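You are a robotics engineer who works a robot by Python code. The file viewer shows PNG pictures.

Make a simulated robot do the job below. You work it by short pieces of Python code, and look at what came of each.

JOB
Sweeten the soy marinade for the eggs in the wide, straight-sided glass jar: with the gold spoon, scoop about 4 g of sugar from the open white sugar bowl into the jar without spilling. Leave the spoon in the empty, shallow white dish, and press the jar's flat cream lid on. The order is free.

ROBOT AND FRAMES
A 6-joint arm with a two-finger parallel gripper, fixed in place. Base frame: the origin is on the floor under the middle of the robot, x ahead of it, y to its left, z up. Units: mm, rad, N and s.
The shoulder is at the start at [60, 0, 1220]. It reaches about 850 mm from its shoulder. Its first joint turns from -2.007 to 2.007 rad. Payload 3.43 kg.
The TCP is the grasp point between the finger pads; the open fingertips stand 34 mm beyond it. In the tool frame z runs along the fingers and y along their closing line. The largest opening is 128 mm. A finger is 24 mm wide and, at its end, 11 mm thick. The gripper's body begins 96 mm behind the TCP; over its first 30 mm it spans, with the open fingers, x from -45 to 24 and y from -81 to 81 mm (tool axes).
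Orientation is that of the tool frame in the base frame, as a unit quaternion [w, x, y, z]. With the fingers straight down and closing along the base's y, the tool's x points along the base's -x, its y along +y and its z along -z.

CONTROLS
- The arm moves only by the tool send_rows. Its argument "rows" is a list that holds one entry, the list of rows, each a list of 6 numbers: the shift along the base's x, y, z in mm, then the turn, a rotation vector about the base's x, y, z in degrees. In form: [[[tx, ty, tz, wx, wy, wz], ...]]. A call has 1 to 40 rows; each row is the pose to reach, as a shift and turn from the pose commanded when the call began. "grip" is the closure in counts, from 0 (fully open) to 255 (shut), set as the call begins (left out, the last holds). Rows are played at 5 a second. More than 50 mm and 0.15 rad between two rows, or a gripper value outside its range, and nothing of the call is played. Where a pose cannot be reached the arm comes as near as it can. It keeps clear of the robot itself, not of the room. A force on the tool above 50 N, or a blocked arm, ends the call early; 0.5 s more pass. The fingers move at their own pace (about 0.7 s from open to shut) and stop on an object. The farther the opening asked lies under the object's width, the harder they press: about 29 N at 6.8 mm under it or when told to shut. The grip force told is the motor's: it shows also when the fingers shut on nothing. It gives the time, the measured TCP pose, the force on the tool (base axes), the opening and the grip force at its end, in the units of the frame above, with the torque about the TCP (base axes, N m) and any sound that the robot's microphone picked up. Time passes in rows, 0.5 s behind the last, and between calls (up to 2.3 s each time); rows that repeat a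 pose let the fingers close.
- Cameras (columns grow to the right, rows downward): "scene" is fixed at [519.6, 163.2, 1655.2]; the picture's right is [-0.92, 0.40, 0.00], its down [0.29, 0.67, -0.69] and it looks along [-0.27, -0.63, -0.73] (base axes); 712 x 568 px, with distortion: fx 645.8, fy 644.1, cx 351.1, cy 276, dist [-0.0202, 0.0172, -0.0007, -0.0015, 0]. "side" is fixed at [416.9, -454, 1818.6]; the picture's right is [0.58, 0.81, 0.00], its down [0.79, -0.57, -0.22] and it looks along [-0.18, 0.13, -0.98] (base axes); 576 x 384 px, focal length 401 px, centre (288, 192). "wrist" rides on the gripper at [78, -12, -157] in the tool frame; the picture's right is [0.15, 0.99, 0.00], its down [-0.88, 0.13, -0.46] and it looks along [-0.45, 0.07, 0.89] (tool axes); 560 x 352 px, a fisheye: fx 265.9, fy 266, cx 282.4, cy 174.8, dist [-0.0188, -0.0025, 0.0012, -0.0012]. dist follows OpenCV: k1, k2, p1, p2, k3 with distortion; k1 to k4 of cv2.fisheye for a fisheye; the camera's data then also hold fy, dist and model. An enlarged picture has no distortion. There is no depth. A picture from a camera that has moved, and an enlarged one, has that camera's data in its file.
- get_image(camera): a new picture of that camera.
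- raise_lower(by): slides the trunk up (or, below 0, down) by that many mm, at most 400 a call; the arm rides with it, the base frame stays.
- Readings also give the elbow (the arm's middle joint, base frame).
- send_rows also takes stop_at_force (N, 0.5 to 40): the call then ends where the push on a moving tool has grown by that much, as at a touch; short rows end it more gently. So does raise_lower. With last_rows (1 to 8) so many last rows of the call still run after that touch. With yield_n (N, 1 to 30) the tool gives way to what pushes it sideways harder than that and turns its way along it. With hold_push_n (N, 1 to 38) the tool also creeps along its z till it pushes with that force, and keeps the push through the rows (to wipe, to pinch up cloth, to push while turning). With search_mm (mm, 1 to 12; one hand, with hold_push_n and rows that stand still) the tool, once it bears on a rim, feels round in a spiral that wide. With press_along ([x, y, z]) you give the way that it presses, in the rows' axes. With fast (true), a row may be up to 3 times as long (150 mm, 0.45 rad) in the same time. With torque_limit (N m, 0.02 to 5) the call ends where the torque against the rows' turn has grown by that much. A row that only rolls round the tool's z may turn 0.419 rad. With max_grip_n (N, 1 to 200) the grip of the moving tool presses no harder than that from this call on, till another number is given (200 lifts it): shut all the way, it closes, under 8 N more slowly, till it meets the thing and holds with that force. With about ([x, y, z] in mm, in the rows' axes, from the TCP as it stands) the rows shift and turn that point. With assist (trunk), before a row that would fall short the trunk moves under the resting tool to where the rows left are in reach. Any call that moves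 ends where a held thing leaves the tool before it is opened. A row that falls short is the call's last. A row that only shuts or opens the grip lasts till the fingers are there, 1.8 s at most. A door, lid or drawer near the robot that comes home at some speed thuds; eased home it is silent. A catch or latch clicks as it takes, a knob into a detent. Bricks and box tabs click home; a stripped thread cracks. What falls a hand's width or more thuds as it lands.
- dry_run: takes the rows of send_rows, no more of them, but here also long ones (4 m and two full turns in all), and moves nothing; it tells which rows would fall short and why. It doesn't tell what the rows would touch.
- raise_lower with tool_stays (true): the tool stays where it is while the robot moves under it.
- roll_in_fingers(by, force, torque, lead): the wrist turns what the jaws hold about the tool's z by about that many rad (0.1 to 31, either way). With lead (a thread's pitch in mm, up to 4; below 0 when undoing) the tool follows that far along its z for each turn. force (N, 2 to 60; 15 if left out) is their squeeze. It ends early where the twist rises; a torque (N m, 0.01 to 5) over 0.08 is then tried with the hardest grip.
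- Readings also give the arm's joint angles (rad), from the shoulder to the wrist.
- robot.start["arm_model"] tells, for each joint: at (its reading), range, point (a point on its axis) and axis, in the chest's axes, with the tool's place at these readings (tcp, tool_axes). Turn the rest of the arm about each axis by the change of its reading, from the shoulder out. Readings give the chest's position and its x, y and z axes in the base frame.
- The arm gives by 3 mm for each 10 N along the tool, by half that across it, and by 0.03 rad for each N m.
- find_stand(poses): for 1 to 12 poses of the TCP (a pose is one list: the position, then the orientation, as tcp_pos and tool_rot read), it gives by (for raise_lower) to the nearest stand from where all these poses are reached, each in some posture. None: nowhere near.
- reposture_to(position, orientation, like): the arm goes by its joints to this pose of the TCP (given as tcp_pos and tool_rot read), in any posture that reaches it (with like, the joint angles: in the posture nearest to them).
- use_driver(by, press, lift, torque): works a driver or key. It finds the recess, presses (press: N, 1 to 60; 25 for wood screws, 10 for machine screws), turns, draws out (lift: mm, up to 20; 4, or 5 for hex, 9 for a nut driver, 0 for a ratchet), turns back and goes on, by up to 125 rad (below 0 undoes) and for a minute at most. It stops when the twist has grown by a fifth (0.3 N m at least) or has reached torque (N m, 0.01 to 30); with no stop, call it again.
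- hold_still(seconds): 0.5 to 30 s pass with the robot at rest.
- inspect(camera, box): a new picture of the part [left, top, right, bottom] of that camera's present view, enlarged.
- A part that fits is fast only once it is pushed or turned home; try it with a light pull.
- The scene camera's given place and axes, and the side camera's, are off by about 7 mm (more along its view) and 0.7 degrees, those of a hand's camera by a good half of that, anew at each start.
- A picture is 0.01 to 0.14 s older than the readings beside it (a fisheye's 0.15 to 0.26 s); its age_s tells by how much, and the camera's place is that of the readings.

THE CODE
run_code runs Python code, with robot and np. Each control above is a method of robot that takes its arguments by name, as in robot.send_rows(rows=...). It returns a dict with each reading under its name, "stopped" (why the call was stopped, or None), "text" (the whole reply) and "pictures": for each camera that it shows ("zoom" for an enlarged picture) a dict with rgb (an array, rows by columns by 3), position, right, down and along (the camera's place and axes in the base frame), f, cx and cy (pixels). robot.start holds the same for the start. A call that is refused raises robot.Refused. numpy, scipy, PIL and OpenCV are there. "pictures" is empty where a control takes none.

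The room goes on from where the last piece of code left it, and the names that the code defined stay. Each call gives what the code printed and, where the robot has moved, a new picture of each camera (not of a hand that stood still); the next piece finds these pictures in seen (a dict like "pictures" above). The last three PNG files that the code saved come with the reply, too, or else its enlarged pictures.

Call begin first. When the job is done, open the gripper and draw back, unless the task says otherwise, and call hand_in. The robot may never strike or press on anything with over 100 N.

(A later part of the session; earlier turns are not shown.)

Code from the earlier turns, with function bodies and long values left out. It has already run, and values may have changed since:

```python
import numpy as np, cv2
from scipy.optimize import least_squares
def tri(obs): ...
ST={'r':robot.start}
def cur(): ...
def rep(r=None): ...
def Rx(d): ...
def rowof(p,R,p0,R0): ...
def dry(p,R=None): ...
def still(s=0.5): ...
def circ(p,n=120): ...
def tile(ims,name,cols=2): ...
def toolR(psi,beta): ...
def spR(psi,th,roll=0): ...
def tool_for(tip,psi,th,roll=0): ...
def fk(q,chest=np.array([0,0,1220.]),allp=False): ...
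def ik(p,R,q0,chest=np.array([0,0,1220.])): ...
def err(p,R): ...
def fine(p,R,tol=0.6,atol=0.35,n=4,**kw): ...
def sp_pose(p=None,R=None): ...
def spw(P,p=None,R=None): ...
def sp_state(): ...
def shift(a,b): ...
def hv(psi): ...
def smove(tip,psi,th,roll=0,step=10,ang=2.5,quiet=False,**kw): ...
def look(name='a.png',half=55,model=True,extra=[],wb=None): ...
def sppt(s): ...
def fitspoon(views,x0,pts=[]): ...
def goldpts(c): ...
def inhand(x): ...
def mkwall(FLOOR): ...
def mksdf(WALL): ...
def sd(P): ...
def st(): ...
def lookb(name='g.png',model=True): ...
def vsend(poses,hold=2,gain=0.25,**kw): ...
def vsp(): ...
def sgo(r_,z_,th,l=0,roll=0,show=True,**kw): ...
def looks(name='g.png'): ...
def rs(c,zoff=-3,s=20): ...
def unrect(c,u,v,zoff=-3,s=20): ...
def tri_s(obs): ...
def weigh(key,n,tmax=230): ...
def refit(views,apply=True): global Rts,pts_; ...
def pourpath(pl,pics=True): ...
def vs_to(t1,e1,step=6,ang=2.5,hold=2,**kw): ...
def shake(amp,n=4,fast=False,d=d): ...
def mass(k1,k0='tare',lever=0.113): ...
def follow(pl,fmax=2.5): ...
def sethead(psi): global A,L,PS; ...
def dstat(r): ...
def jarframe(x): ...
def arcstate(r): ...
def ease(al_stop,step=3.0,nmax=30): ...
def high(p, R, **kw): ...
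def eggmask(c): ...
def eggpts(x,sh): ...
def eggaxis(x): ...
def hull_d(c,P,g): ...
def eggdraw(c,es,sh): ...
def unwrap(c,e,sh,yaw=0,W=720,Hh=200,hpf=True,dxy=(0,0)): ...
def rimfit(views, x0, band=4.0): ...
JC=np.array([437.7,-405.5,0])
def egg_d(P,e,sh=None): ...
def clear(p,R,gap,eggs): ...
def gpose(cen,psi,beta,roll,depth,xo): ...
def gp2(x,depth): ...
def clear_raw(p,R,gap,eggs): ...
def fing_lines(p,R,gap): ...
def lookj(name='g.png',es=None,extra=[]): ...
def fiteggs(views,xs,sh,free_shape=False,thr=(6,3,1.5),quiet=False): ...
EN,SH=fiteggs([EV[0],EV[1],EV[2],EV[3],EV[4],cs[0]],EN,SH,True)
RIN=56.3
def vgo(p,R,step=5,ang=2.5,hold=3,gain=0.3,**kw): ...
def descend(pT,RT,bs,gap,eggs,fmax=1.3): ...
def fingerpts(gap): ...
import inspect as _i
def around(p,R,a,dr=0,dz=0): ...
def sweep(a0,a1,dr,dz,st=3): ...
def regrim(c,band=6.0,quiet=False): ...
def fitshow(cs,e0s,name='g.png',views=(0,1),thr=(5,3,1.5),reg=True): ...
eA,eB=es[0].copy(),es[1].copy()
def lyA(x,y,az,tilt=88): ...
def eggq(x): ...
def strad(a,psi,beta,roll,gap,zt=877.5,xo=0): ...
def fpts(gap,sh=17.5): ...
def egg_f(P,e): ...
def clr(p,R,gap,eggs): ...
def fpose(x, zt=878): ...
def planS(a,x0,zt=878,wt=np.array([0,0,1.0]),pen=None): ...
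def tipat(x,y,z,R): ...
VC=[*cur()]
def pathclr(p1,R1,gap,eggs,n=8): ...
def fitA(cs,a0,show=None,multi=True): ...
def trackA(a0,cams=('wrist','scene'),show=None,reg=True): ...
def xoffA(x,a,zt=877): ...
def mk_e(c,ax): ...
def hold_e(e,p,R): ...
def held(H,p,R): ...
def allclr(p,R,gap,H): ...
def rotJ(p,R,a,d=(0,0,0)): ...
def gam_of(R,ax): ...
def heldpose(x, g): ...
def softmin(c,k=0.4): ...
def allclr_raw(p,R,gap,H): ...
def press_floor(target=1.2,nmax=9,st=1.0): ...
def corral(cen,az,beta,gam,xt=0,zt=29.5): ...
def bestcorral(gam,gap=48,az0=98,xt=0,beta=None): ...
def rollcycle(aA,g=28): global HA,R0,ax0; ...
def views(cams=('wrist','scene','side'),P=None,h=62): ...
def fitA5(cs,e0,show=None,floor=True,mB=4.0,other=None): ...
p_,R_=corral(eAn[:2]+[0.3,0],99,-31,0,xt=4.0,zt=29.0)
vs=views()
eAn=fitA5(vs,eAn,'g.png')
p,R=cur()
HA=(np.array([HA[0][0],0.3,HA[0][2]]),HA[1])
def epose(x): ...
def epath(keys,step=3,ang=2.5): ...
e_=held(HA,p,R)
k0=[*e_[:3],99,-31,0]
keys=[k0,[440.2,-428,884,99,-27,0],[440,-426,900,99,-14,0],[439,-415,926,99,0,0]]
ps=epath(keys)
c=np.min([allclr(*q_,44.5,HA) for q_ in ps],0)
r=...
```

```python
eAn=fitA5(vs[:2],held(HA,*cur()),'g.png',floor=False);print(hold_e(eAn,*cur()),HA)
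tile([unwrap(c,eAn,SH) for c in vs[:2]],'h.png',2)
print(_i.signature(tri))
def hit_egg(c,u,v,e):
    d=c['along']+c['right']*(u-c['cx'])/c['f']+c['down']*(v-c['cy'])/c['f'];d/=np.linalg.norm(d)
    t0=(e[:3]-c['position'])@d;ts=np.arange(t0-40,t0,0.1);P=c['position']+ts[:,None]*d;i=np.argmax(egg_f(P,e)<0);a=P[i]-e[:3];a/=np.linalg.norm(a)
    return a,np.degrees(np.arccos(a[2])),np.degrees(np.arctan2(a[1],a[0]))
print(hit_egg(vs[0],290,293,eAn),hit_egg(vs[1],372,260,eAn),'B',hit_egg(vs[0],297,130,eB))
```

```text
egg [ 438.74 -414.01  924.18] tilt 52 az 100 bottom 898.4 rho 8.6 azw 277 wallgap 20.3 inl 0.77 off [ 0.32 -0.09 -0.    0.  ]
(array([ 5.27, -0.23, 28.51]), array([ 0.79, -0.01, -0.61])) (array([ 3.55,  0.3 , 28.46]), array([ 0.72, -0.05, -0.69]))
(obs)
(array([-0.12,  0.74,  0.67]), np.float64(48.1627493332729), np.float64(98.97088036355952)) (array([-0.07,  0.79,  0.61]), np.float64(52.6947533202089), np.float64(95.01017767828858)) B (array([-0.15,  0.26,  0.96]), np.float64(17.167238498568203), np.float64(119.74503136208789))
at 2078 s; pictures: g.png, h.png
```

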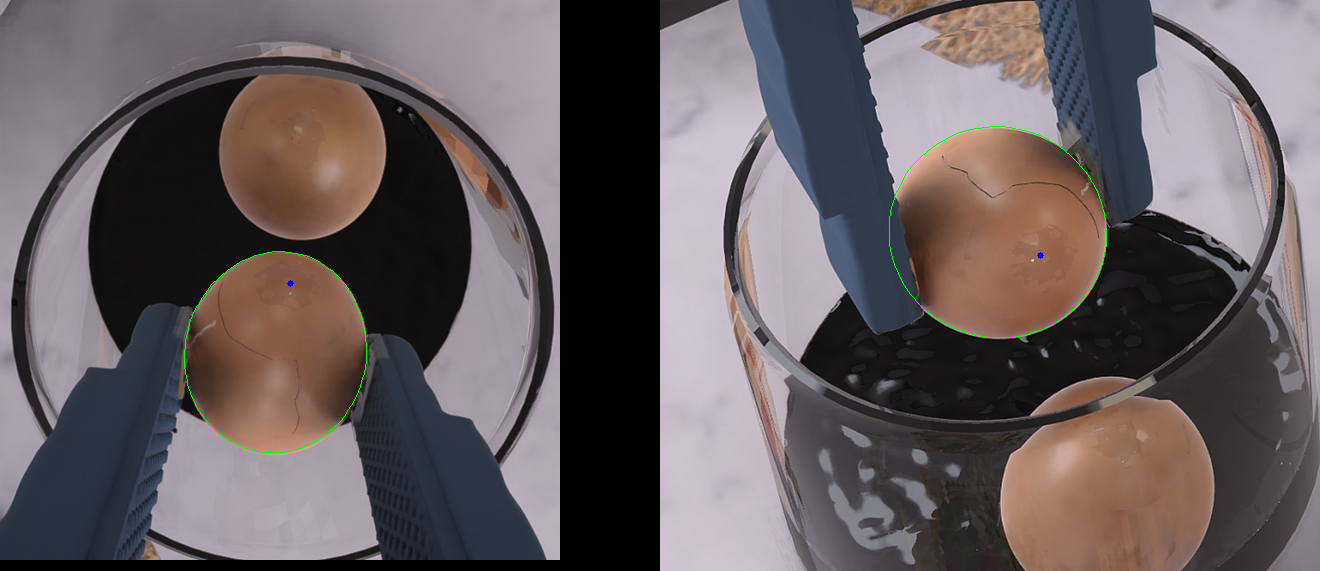

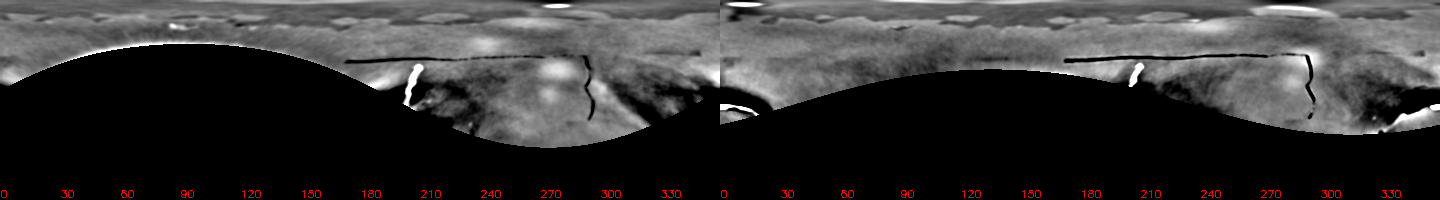

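```python
p,R=cur();HA=(np.array([4.8,0,28.5]),np.array([0.775,-0.0,-0.632]));HA=(HA[0],HA[1]/np.linalg.norm(HA[1]))
for b in (28,30,32,34,36):
  for azw in (276,):
    for rho in (31,32.5):
      x=[*(JC+hv(azw)*rho)[:2],882.8,azw,b,0];pp,RR=epose(x);print(b,azw,rho,allclr(pp,RR,44.5,HA),allclr(pp,RR,47.5,HA)[0],'lean %.0f'%np.degrees(np.arccos((RR@HA[1])[2])))
k1=[439,-415,926,99,0,0];k2=[438.5,-411,928,187,0,0];k3=[439,-415,926,276,0,0]
ps=epath([k1,k2,k3],ang=5);print(len(ps),np.min([allclr(*q_,44.5,HA) for q_ in ps],0))
print(robot.dry_run(rows=[[rowof(*q_,*cur()) for q_ in ps]])['text'][:200])
r=vsend(epath([k1,k2],ang=4),1,0.1,stop_at_force=3);rep()
if not r['stopped']:
    r=vsend(epath([k2,k3],ang=4),4,0.3,stop_at_force=3);rep();print(r.get('mean force'))
vs=views(('wrist','scene'),P=JC+[0,0,915]);eAn=fitA5(vs,held(HA,*cur()),'g.png',floor=False);print(hold_e(eAn,*cur()),HA)
```

```text
28 276 31 [ 4.3 23.4  2.5 18.  -0.1] 3.4 lean 23
28 276 32.5 [ 3.2 24.6  1.  19.4 -0.1] 2.2 lean 23
30 276 31 [ 4.3 22.3  2.7 18.2 -0.2] 3.3 lean 21
30 276 32.5 [ 3.1 23.4  1.2 19.7 -0.2] 2.2 lean 21
32 276 31 [ 4.3 21.2  2.8 18.4 -0.2] 3.3 lean 19
32 276 32.5 [ 3.1 22.3  1.3 19.9 -0.2] 2.2 lean 19
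34 276 31 [ 4.3 20.1  2.9 18.7 -0.4] 3.3 lean 17
34 276 32.5 [ 3.1 21.2  1.4 20.2 -0.4] 2.1 lean 17
36 276 31 [ 2.9 18.7  3.  18.8 -0.5] 1.8 lean 15
36 276 32.5 [ 3.1 19.7  1.5 20.3 -0.5] 2.1 lean 15
36 [11.8 10.9 19.7  8.4 45.9]
every row is in reach
t 2085.5 tcp [443.1, -411.2, 955.7] q [0.001, -0.063, 0.998, 0.002] F [0.6, 0.4, -0.1] T [0.03, 0.0, 0.01] gap 43.3 3.1 j [0.822, 1.098, 0.0, 0.984, 0.003, 1.061, -0.949] stop None
t 2091.2 tcp [437.7, -410.1, 954.6] q [-0.001, 0.742, -0.671, -0.002] F [-0.3, -0.7, -0.7] T [0.04, -0.01, -0.01] gap 43.3 3.1 j [0.826, 1.087, 0.0, 1.011, 0.0, 1.049, -2.496] stop None
[0.4, -0.31, -0.25]
egg [ 438.77 -414.26  924.43] tilt 63 az -83 bottom 899.9 rho 8.8 azw 277 wallgap 19.6 inl 0.66 off [-2.41  0.03  0.12 -0.06]
(array([ 4.38, -0.69, 30.15]), array([ 0.89, -0.02, -0.46])) (array([ 4.8,  0. , 28.5]), array([ 0.77, -0.  , -0.63]))
at 2092 s; pictures: scene, wrist, side, g.png
```

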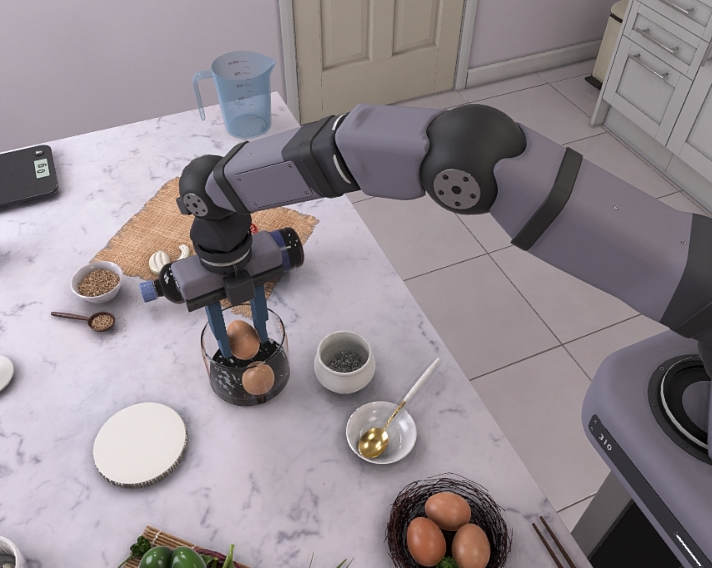

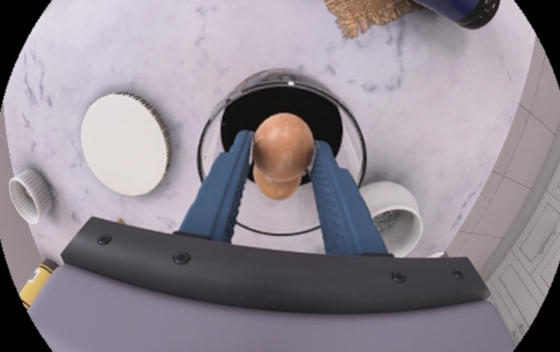

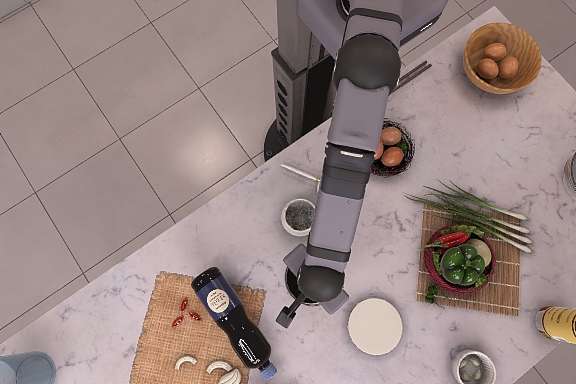

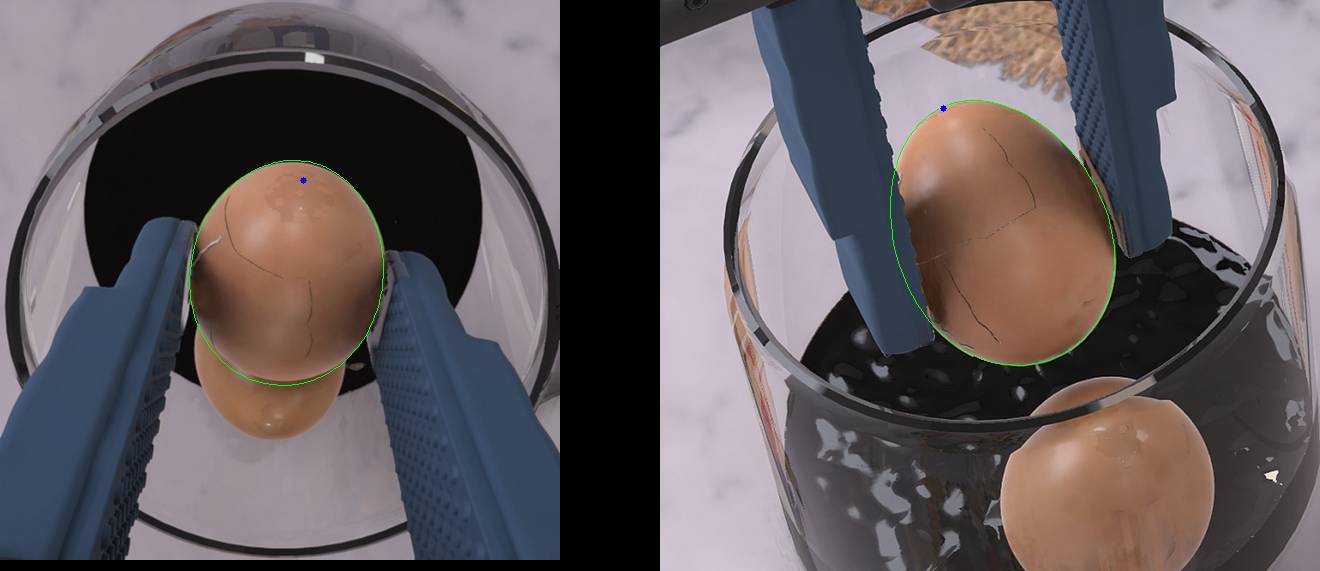

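```python
azw=276
def EJ(rho,z,b,psi=None,az=None,roll=0): 
    az=azw if az is None else az
    return [*(JC+hv(az)*rho)[:2],z,az if psi is None else psi,b,roll]
keys=[k3,EJ(24,922,10),EJ(28,905,22),EJ(30,892,31),EJ(31,886.5,34.5)]
ps=epath(keys,ang=1.5);print(len(ps),np.min([allclr(*q_,44.5,HA) for q_ in ps],0))
print(robot.dry_run(rows=[[rowof(*q_,*cur()) for q_ in ps]])['text'][:200])
r=vsend(ps,4,0.3,stop_at_force=2.5);rep();print(r.get('mean force'),allclr(*cur(),44.5,HA))
vs=views();eAn=fitA5([vs[0],vs[2]],held(HA,*cur()),'g.png',floor=False);print(hold_e(eAn,*cur()),HA)
tile([unwrap(c,eAn,SH) for c in (vs[0],vs[2])],'h.png',2)
```

```text
24 [ 4.2 21.4  2.9  9.8  3.3]
every row is in reach
t 2100.2 tcp [439.4, -416.9, 908.0] q [0.196, 0.71, -0.639, 0.22] F [0.5, 0.2, -0.2] T [-0.02, 0.02, 0.0] gap 43.3 3.2 j [0.651, 0.99, 0.0, 1.6, -1.325, 0.433, -1.122] stop None
[0.08, 0.1, -0.63] [ 3.5 22.   2.4 19.3  3.9]
egg [ 442.56 -436.21  883.87] tilt 19 az -78 bottom 854.9 rho 31.1 azw 279 wallgap 2.6 inl 0.77 off [ 1.2  -0.41  0.07  0.03]
(array([ 2.55, -1.03, 30.95]), array([ 0.8 , -0.04, -0.6 ])) (array([ 4.8,  0. , 28.5]), array([ 0.77, -0.  , -0.63]))
at 2101 s; pictures: scene, wrist, side, g.png, h.png
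```

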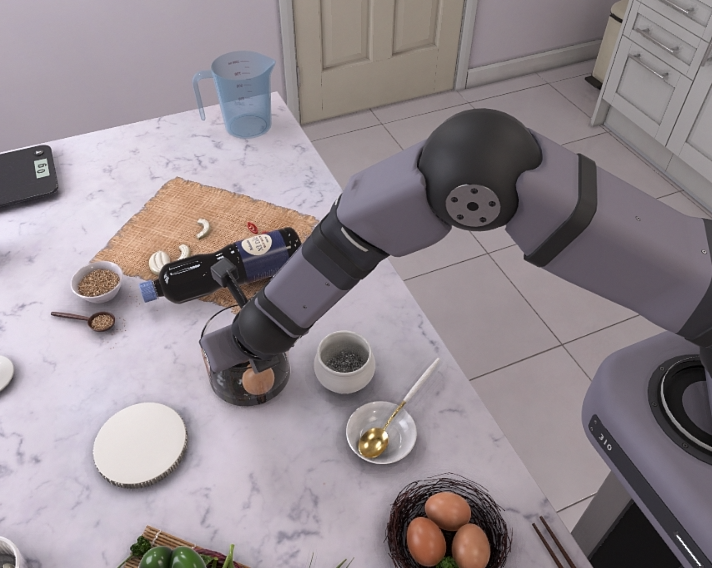

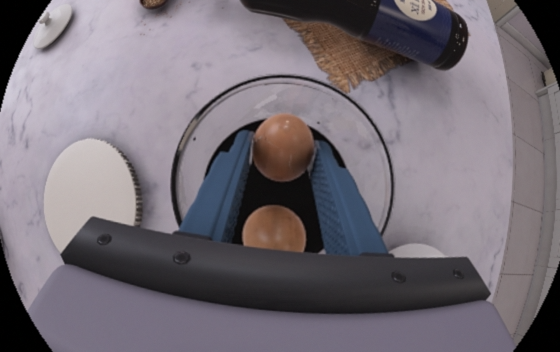

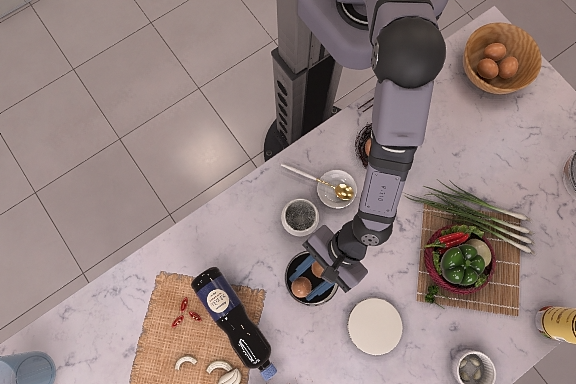

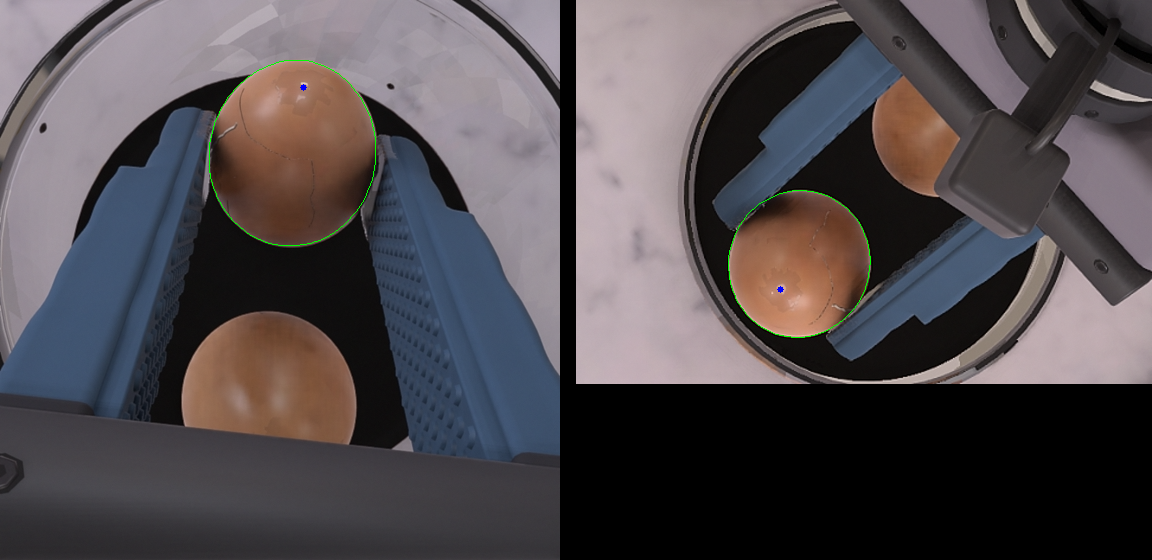

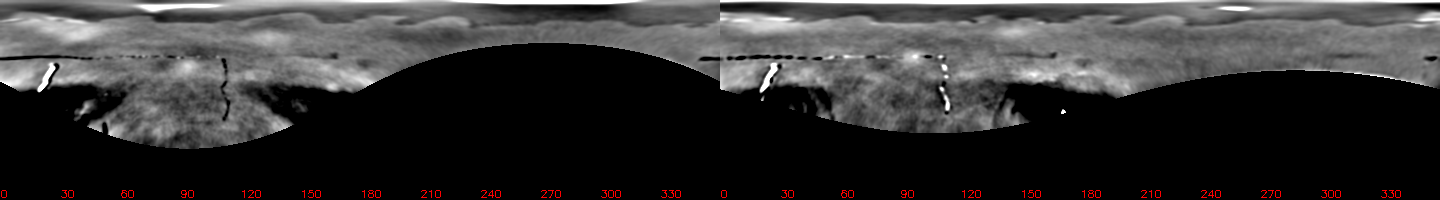

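```python
r=vgo(VC[0]+hv(azw)*1.8,VC[1],step=1,hold=5,gain=0.1,stop_at_force=2.5);print(cur()[0],r.get('mean force'),allclr(*cur(),47.5,HA))
r=press_floor(target=-0.15,nmax=7,st=0.9)
vs=views(('wrist','side'));eAn=fitA5(vs,eAn,'g.png',floor=True);print(hold_e(eAn,*cur()),allclr(*cur(),47.5,HA))
```

```text
[ 439.7 -417.7  905.4] [0.23, -0.02, -0.56] [ 1.7 22.2  1.5 20.3  1.4]
[ 439.7 -417.7  905.4] [0.23, 0.04, -0.69] 43.3 
[ 438.9 -418.4  904.7] [0.05, 0.04, -0.37] 43.3 
[ 439.  -418.3  904.4] [0.25, -0.12, 1.87] 43.3 
egg [ 441.88 -437.8   883.07] tilt 17 az -76 bottom 854.0 rho 32.6 azw 277 wallgap 1.2 inl 0.76 off [ 0.78 -0.34  0.06  0.01]
(array([ 4.01, -0.79, 28.76]), array([ 0.79, -0.04, -0.62])) [ 1.6 22.3  0.9 20.8  0.5]
at 2110 s; pictures: scene, wrist, side, g.png
```

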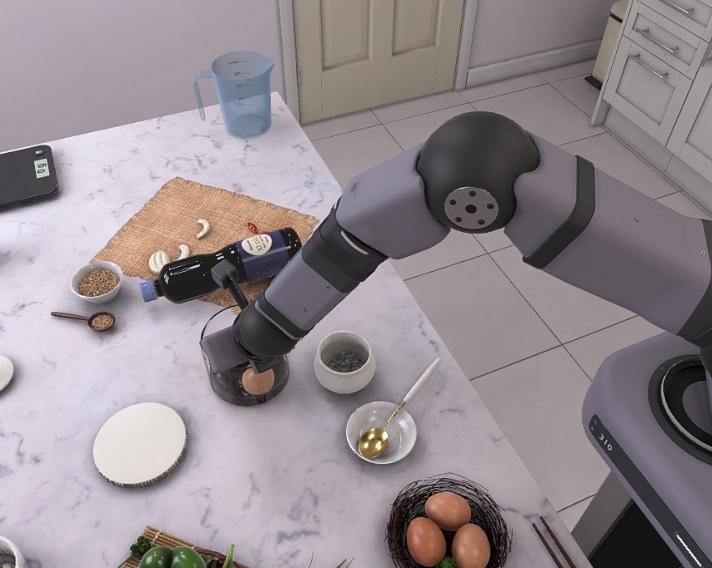

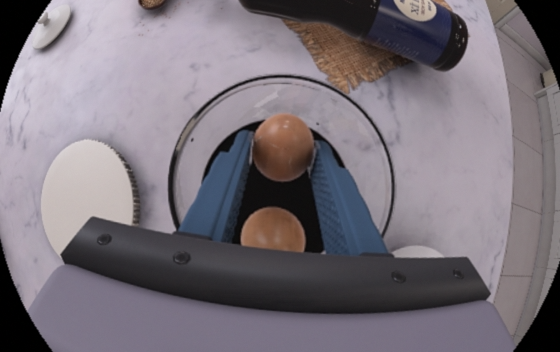

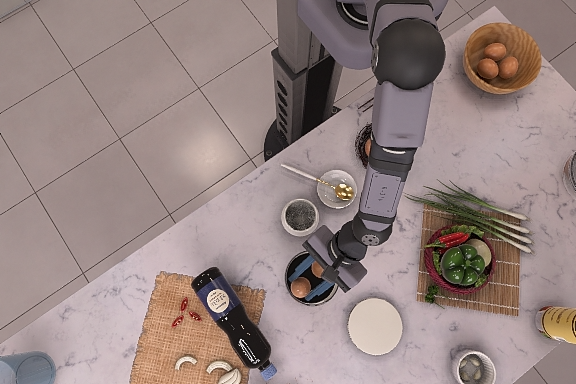

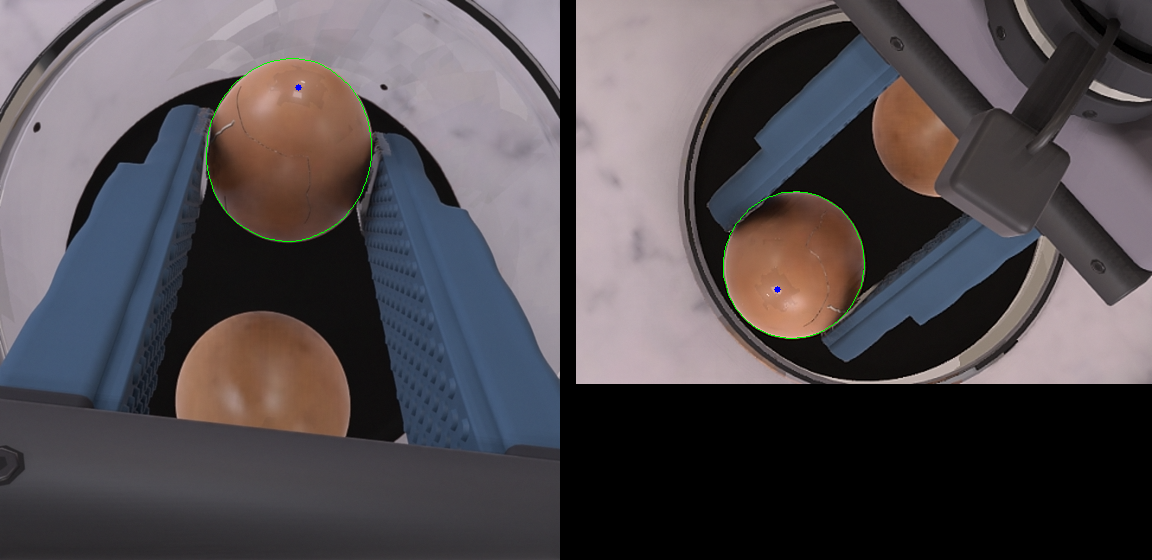

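```python
r=vgo(VC[0]+[0,0,0.9],VC[1],hold=4,gain=0);print(r.get('mean force'))
r=vgo(VC[0],VC[1],hold=6,gain=0,grip=162);rep();print(r.get('mean force'))
still(3)
vs=views(('wrist','side'));eAn=fitA5(vs,eAn,'g.png',floor=True);print(hold_e(eAn,*cur()),clr(*cur(),ST['r']['finger_gap'],[eAn,eB]))
tile([unwrap(c,eAn,SH) for c in vs],'h.png',2)
```

```text
[-0.07, -0.08, 0.4]
t 2115.2 tcp [438.9, -418.2, 904.5] q [0.199, 0.711, -0.637, 0.222] F [0.4, 0.5, -0.7] T [0.02, 0.02, 0.02] gap 46.4 0.0 j [0.649, 0.997, 0.0, 1.597, -1.347, 0.438, -1.103] stop None
[-0.15, -0.08, -0.28]
egg [ 440.84 -439.14  882.78] tilt 19 az -83 bottom 853.8 rho 33.8 azw 275 wallgap -0.1 inl 0.82 off [ 0.87 -0.61  0.08 -0.  ]
(array([ 5.01,  0.37, 29.88]), array([ 0.81, -0.01, -0.59])) [ 2.12  0.63 22.07]
at 2119 s; pictures: scene, wrist, side, g.png, h.png
```

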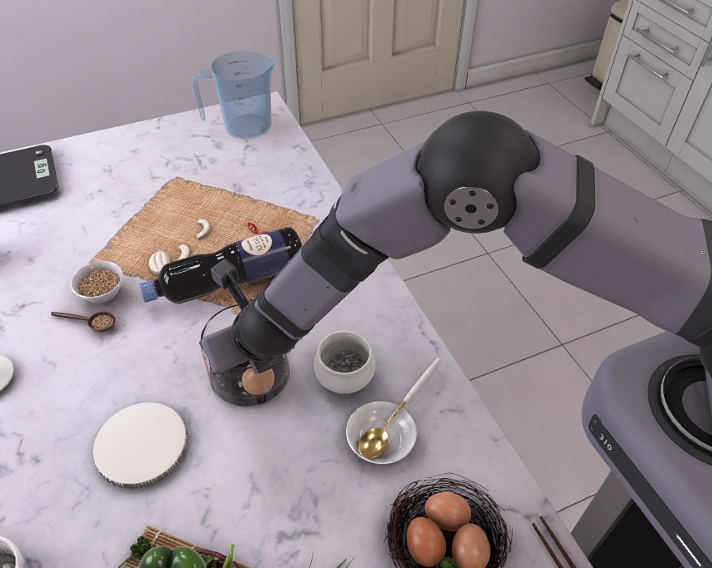

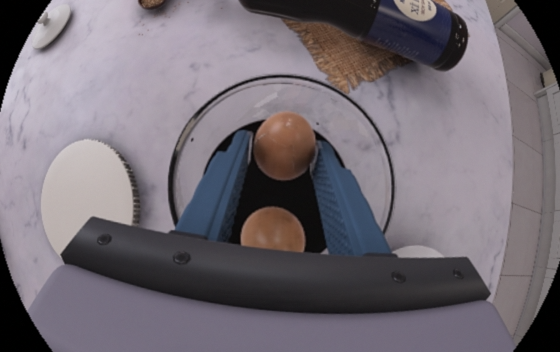

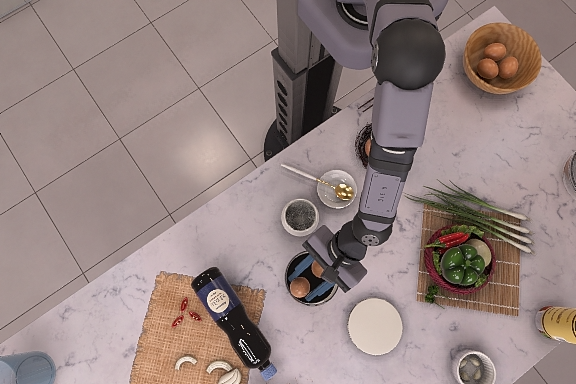

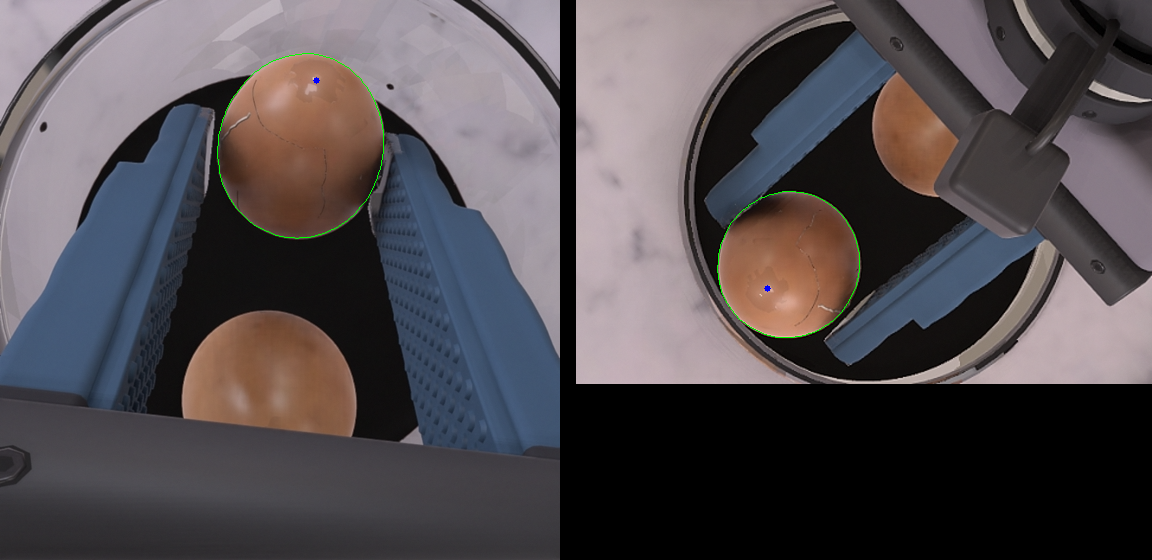

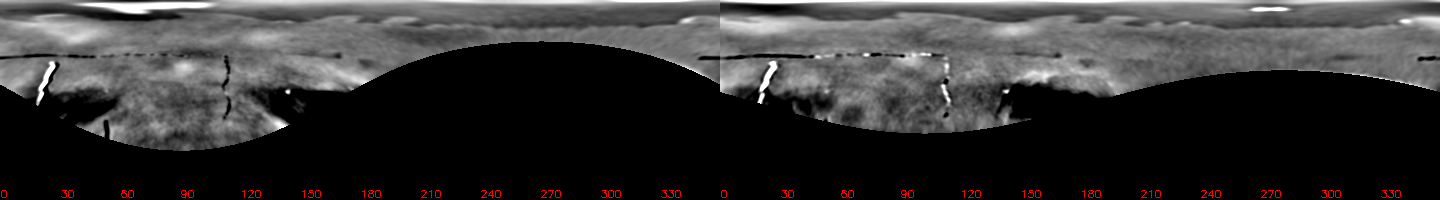

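```python
def around_e(c,psi,b,xt,zt,yt=0,roll=0):
    R=toolR(psi,b)@Rx(roll);return np.array(c[:3])-R@np.array([xt,yt,zt]),R
for psi in (270,272,275):
  for b in (16,20):
    print(psi,b,clr(*around_e(eAn,psi,b,5.5,29),47,[eAn,eB]))
p_,R_=around_e(eAn,273,19,5.5,29,yt=0.5)
r=vgo(p_,R_,step=2,ang=1.5,hold=4,stop_at_force=2.5);rep();print(r.get('mean force'))
vs=views(('wrist','side'));eAn=fitA5(vs,eAn,'g.png',floor=True);print(hold_e(eAn,*cur()),clr(*cur(),ST['r']['finger_gap'],[eAn,eB]))
tile([unwrap(c,eAn,SH) for c in vs],'h.png',2)
```

```text
270 16 [ 0.44  1.18 27.75]
270 20 [ 0.3   1.18 26.34]
272 16 [ 1.16  1.2  28.76]
272 20 [ 1.02  1.2  27.37]
275 16 [ 2.27  1.23 30.29]
275 20 [ 2.13  1.23 28.95]
t 2124.5 tcp [441.1, -424.0, 907.5] q [0.111, 0.717, -0.678, 0.12] F [0.7, -0.5, -0.6] T [0.02, 0.02, 0.05] gap 46.4 0.1 j [0.742, 1.04, 0.0, 1.339, -0.433, 0.564, -2.023] stop None
[0.04, 0.22, -0.28]
egg [ 441.51 -439.05  883.03] tilt 20 az -84 bottom 854.2 rho 33.8 azw 276 wallgap -0.1 inl 0.70 off [ 0.54  0.57 -0.    0.05]
(array([ 6.35,  0.53, 28.01]), array([ 0.63, -0.02, -0.78])) [ 1.32  0.35 27.15]
at 2125 s; pictures: scene, wrist, side, g.png, h.png
```

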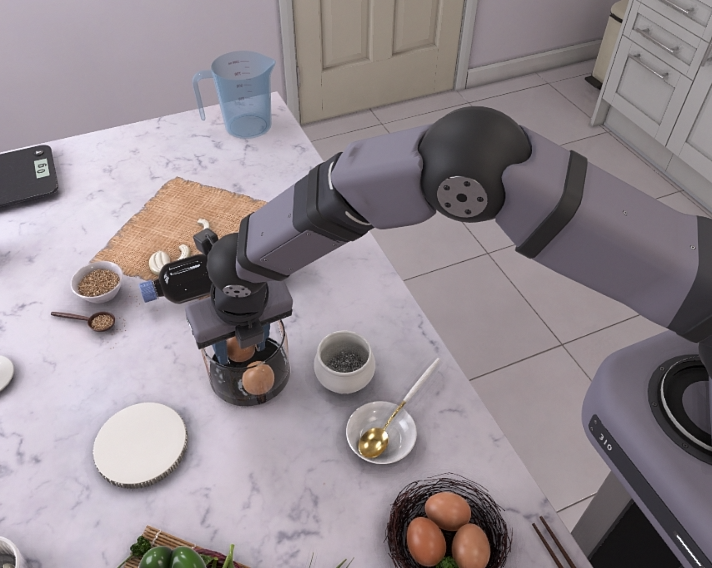

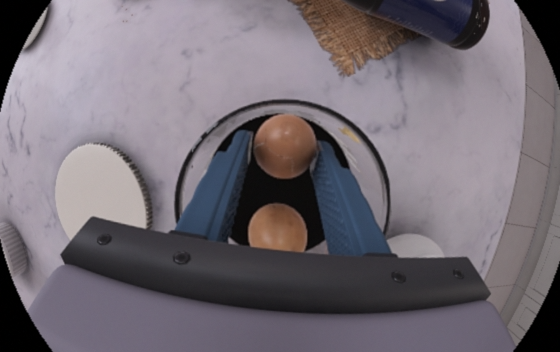

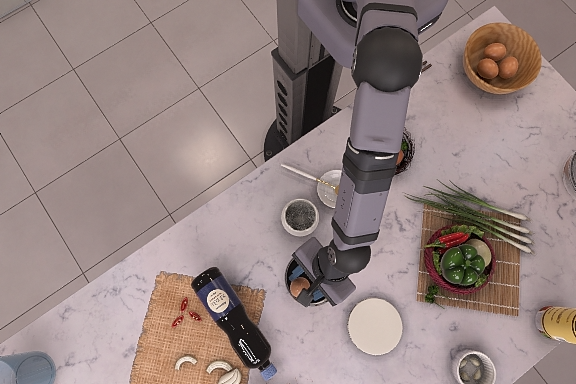

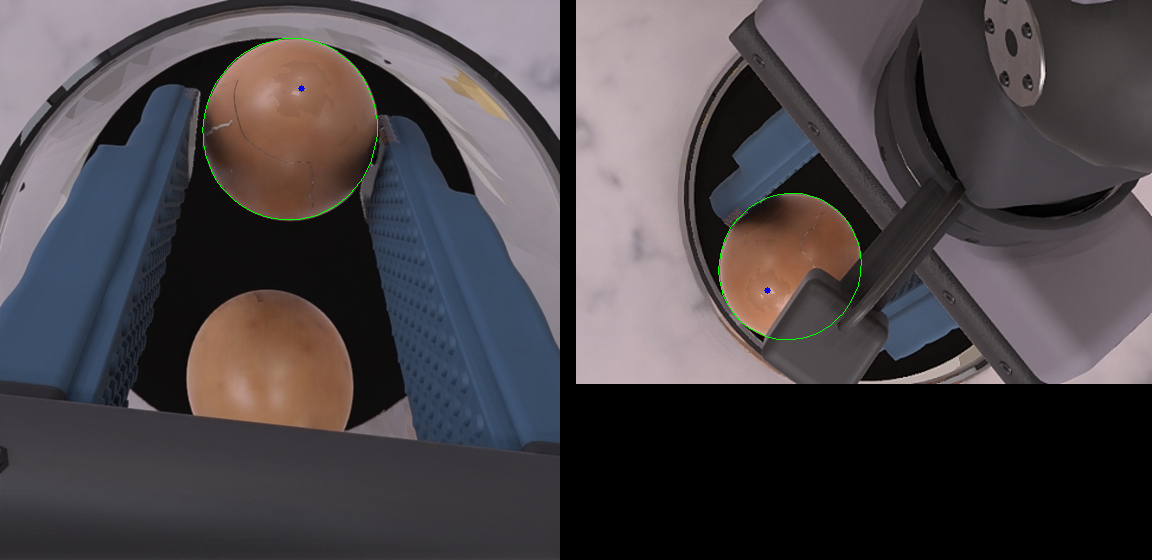

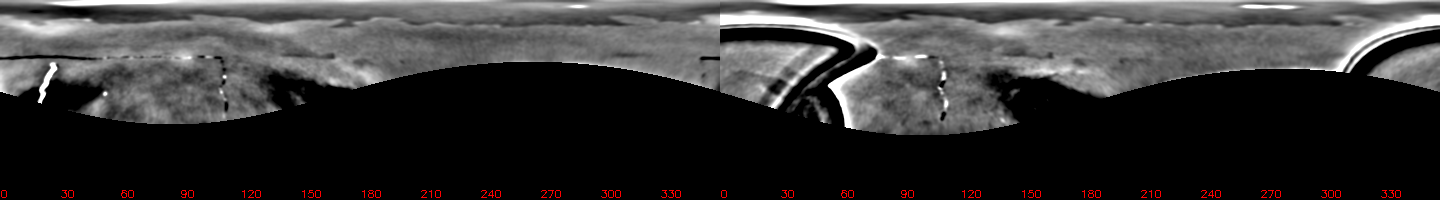

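```python
r=vgo(VC[0]+VC[1][:,1]*0.6,VC[1],hold=8,gain=0,grip=255,max_grip_n=4);rep();print(r.get('mean force'))
vs=views(('wrist','side'));eAn=fitA5(vs,eAn,'g1.png',floor=True);p,R=cur();HA=hold_e(eAn,p,R);print(HA)
k0=[*eAn[:3],273,19,0]
keys=[k0,EJ(31.5,886.5,20,psi=273,az=275),EJ(31.5,887,30,psi=274,az=273)]
ps=epath(keys,step=1.5,ang=1.5);print(len(ps),np.min([allclr(*q_,44,HA) for q_ in ps[2:]],0),'lean',np.degrees(np.arccos((ps[-1][1]@HA[1])[2])))
r=vsend(ps,4,0.3,stop_at_force=2.5);rep();print(r.get('mean force'),allclr(*cur(),46.5,HA))
vs=views(('wrist','side'));eAn=fitA5(vs,held(HA,*cur()),'g.png',floor=False);print(hold_e(eAn,*cur()))
tile([unwrap(c,eAn,SH) for c in vs],'h.png',2)
```

```text
t 2134.3 tcp [440.4, -424.8, 907.3] q [0.111, 0.717, -0.678, 0.12] F [0.1, 1.8, -0.4] T [0.03, -0.04, 0.0] gap 44.0 4.2 j [0.744, 1.038, 0.0, 1.342, -0.431, 0.56, -2.026] stop None
[0.11, 1.36, -0.64]
egg [ 441.37 -439.08  882.96] tilt 20 az -87 bottom 854.1 rho 33.8 azw 276 wallgap -0.1 inl 0.73 off [ 0.43  0.56 -0.01  0.05]
(array([ 5.7 , -0.08, 27.65]), array([ 0.63,  0.  , -0.78]))
10 [ 3.9 23.3  2.3 18.9  3.3] lean 8.714412482084963
t 2139.6 tcp [438.2, -417.8, 908.4] q [0.18, 0.705, -0.66, 0.188] F [0.6, -0.6, 0.2] T [0.04, 0.04, -0.01] gap 43.5 3.5 j [0.668, 0.997, 0.0, 1.529, -1.025, 0.454, -1.403] stop None
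[0.09, 0.02, -0.46] [ 3.5 23.5  3.  19.5  3.8]
egg [ 439.68 -437.27  886.04] tilt 4 az -15 bottom 856.6 rho 31.8 azw 274 wallgap 2.3 inl 0.76 off [1.12 0.2  0.04 0.05]
(array([ 5.64, -0.35, 29.14]), array([ 0.52, -0.06, -0.85]))
at 2140 s; pictures: scene, wrist, side, g1.png, g.png, h.png
```

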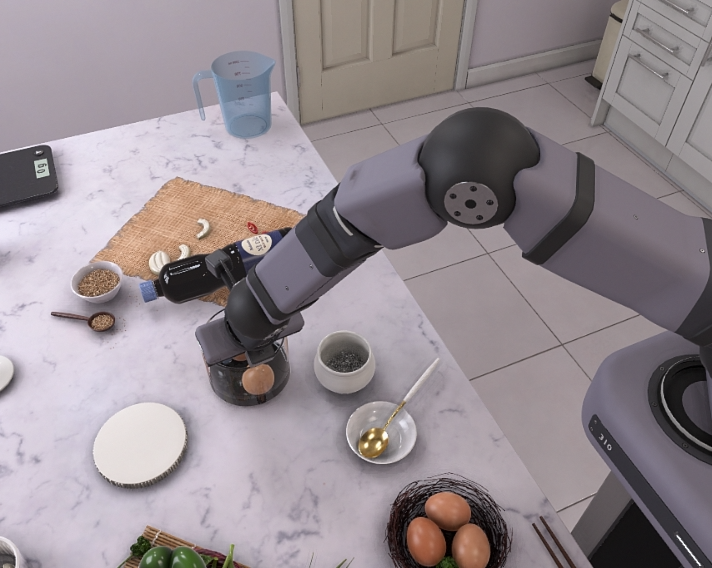

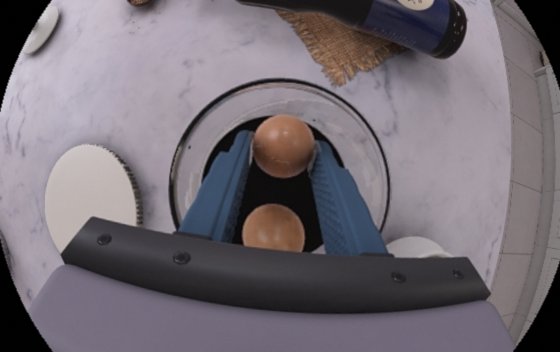

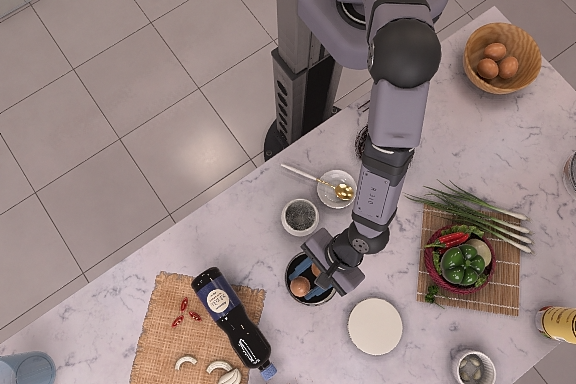

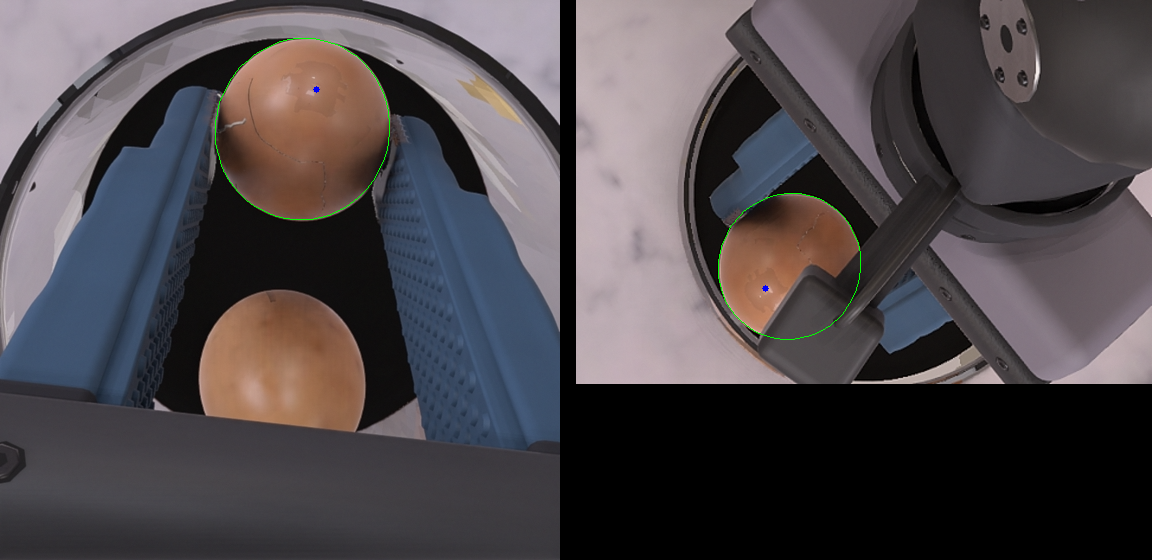

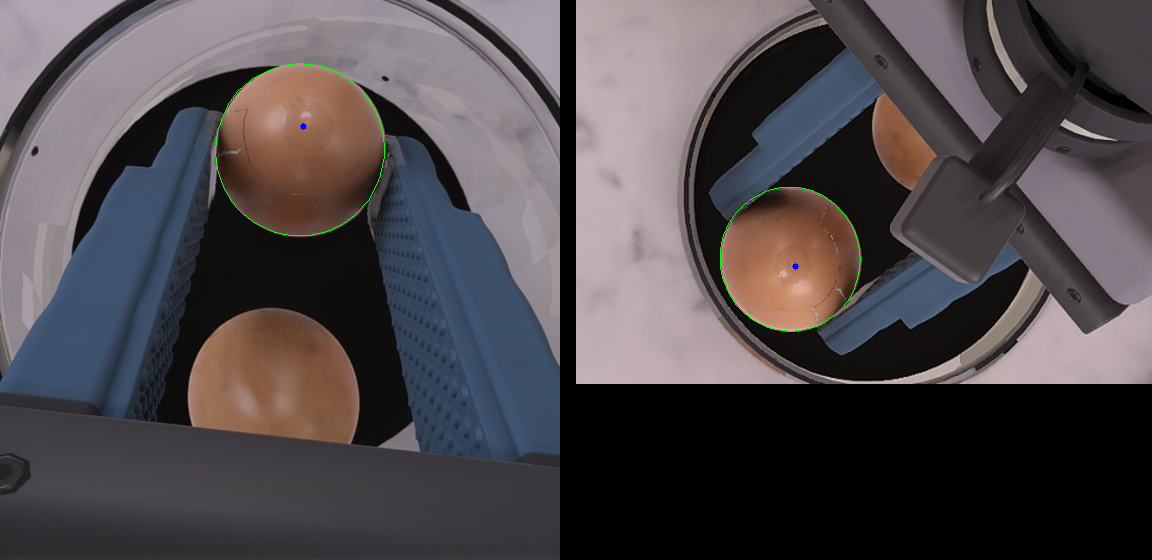

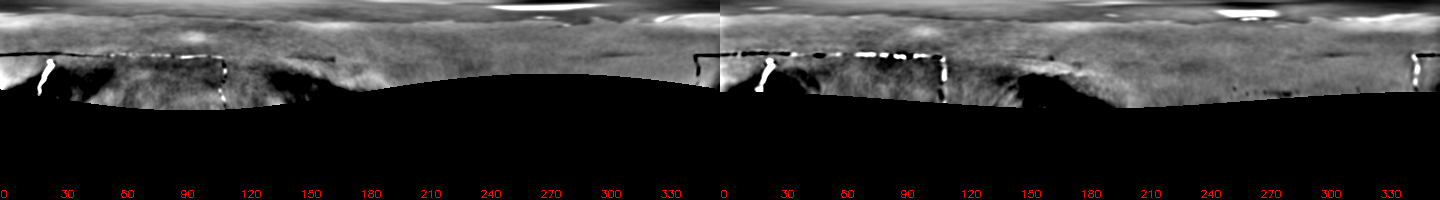

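```python
r=vgo(VC[0]+hv(273)*1.5,VC[1],step=1,hold=5,gain=0.1,stop_at_force=2.5);print(cur()[0],r.get('mean force'),allclr(*cur(),46.5,HA))
r=press_floor(target=-0.1,nmax=7,st=0.9)
if r['mean force'][2]>0.9: r=vgo(VC[0]+[0,0,0.7],VC[1],hold=4,gain=0);print(r.get('mean force'))
v0=views(('wrist','side'))
r=vgo(VC[0],VC[1],hold=6,gain=0,grip=160);rep();print(r.get('mean force'))
still(3)
vs=views(('wrist','side'));eAn=fitA5(vs,held(HA,*cur()),'g.png',floor=True);print(hold_e(eAn,*cur()),clr(*cur(),ST['r']['finger_gap'],[eAn,eB]))
tile([v0[0]['rgb'],vs[0]['rgb'],v0[1]['rgb'],vs[1]['rgb']],'h.png',2)
```

```text
[ 437.7 -417.9  909.1] [-0.13, -0.12, -0.87] [ 3.1 24.1  2.9 19.6  4.5]
[ 436.6 -420.6  906.9] [0.18, -0.13, -0.62] 43.5 
[ 436.6 -420.5  906.9] [0.29, 0.24, -0.63] 43.5 
[ 437.1 -420.5  905.4] [-0.12, 0.23, -0.58] 43.5 
[ 436.5 -419.1  905.3] [0.14, -0.19, -0.37] 43.5 
[ 436.6 -418.9  905.1] [0.23, -0.24, 2.14] 43.5 
[-0.21, 0.08, 0.79]
t 2155.5 tcp [438.7, -419.5, 905.0] q [0.18, 0.706, -0.659, 0.187] F [0.3, -0.1, -0.4] T [0.01, -0.03, -0.01] gap 47.3 0.0 j [0.67, 1.007, 0.0, 1.518, -1.026, 0.454, -1.403] stop None
[-0.01, -0.04, 0.36]
egg [ 438.84 -437.34  882.99] tilt 6 az 81 bottom 853.5 rho 31.9 azw 272 wallgap 1.9 inl 0.82 off [ 1.2  -0.87  0.11  0.02]
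(array([ 4.38,  0.88, 27.98]), array([ 0.41, -0.02, -0.91])) [ 2.19  0.56 23.35]
at 2159 s; pictures: scene, wrist, side, g.png, h.png
```

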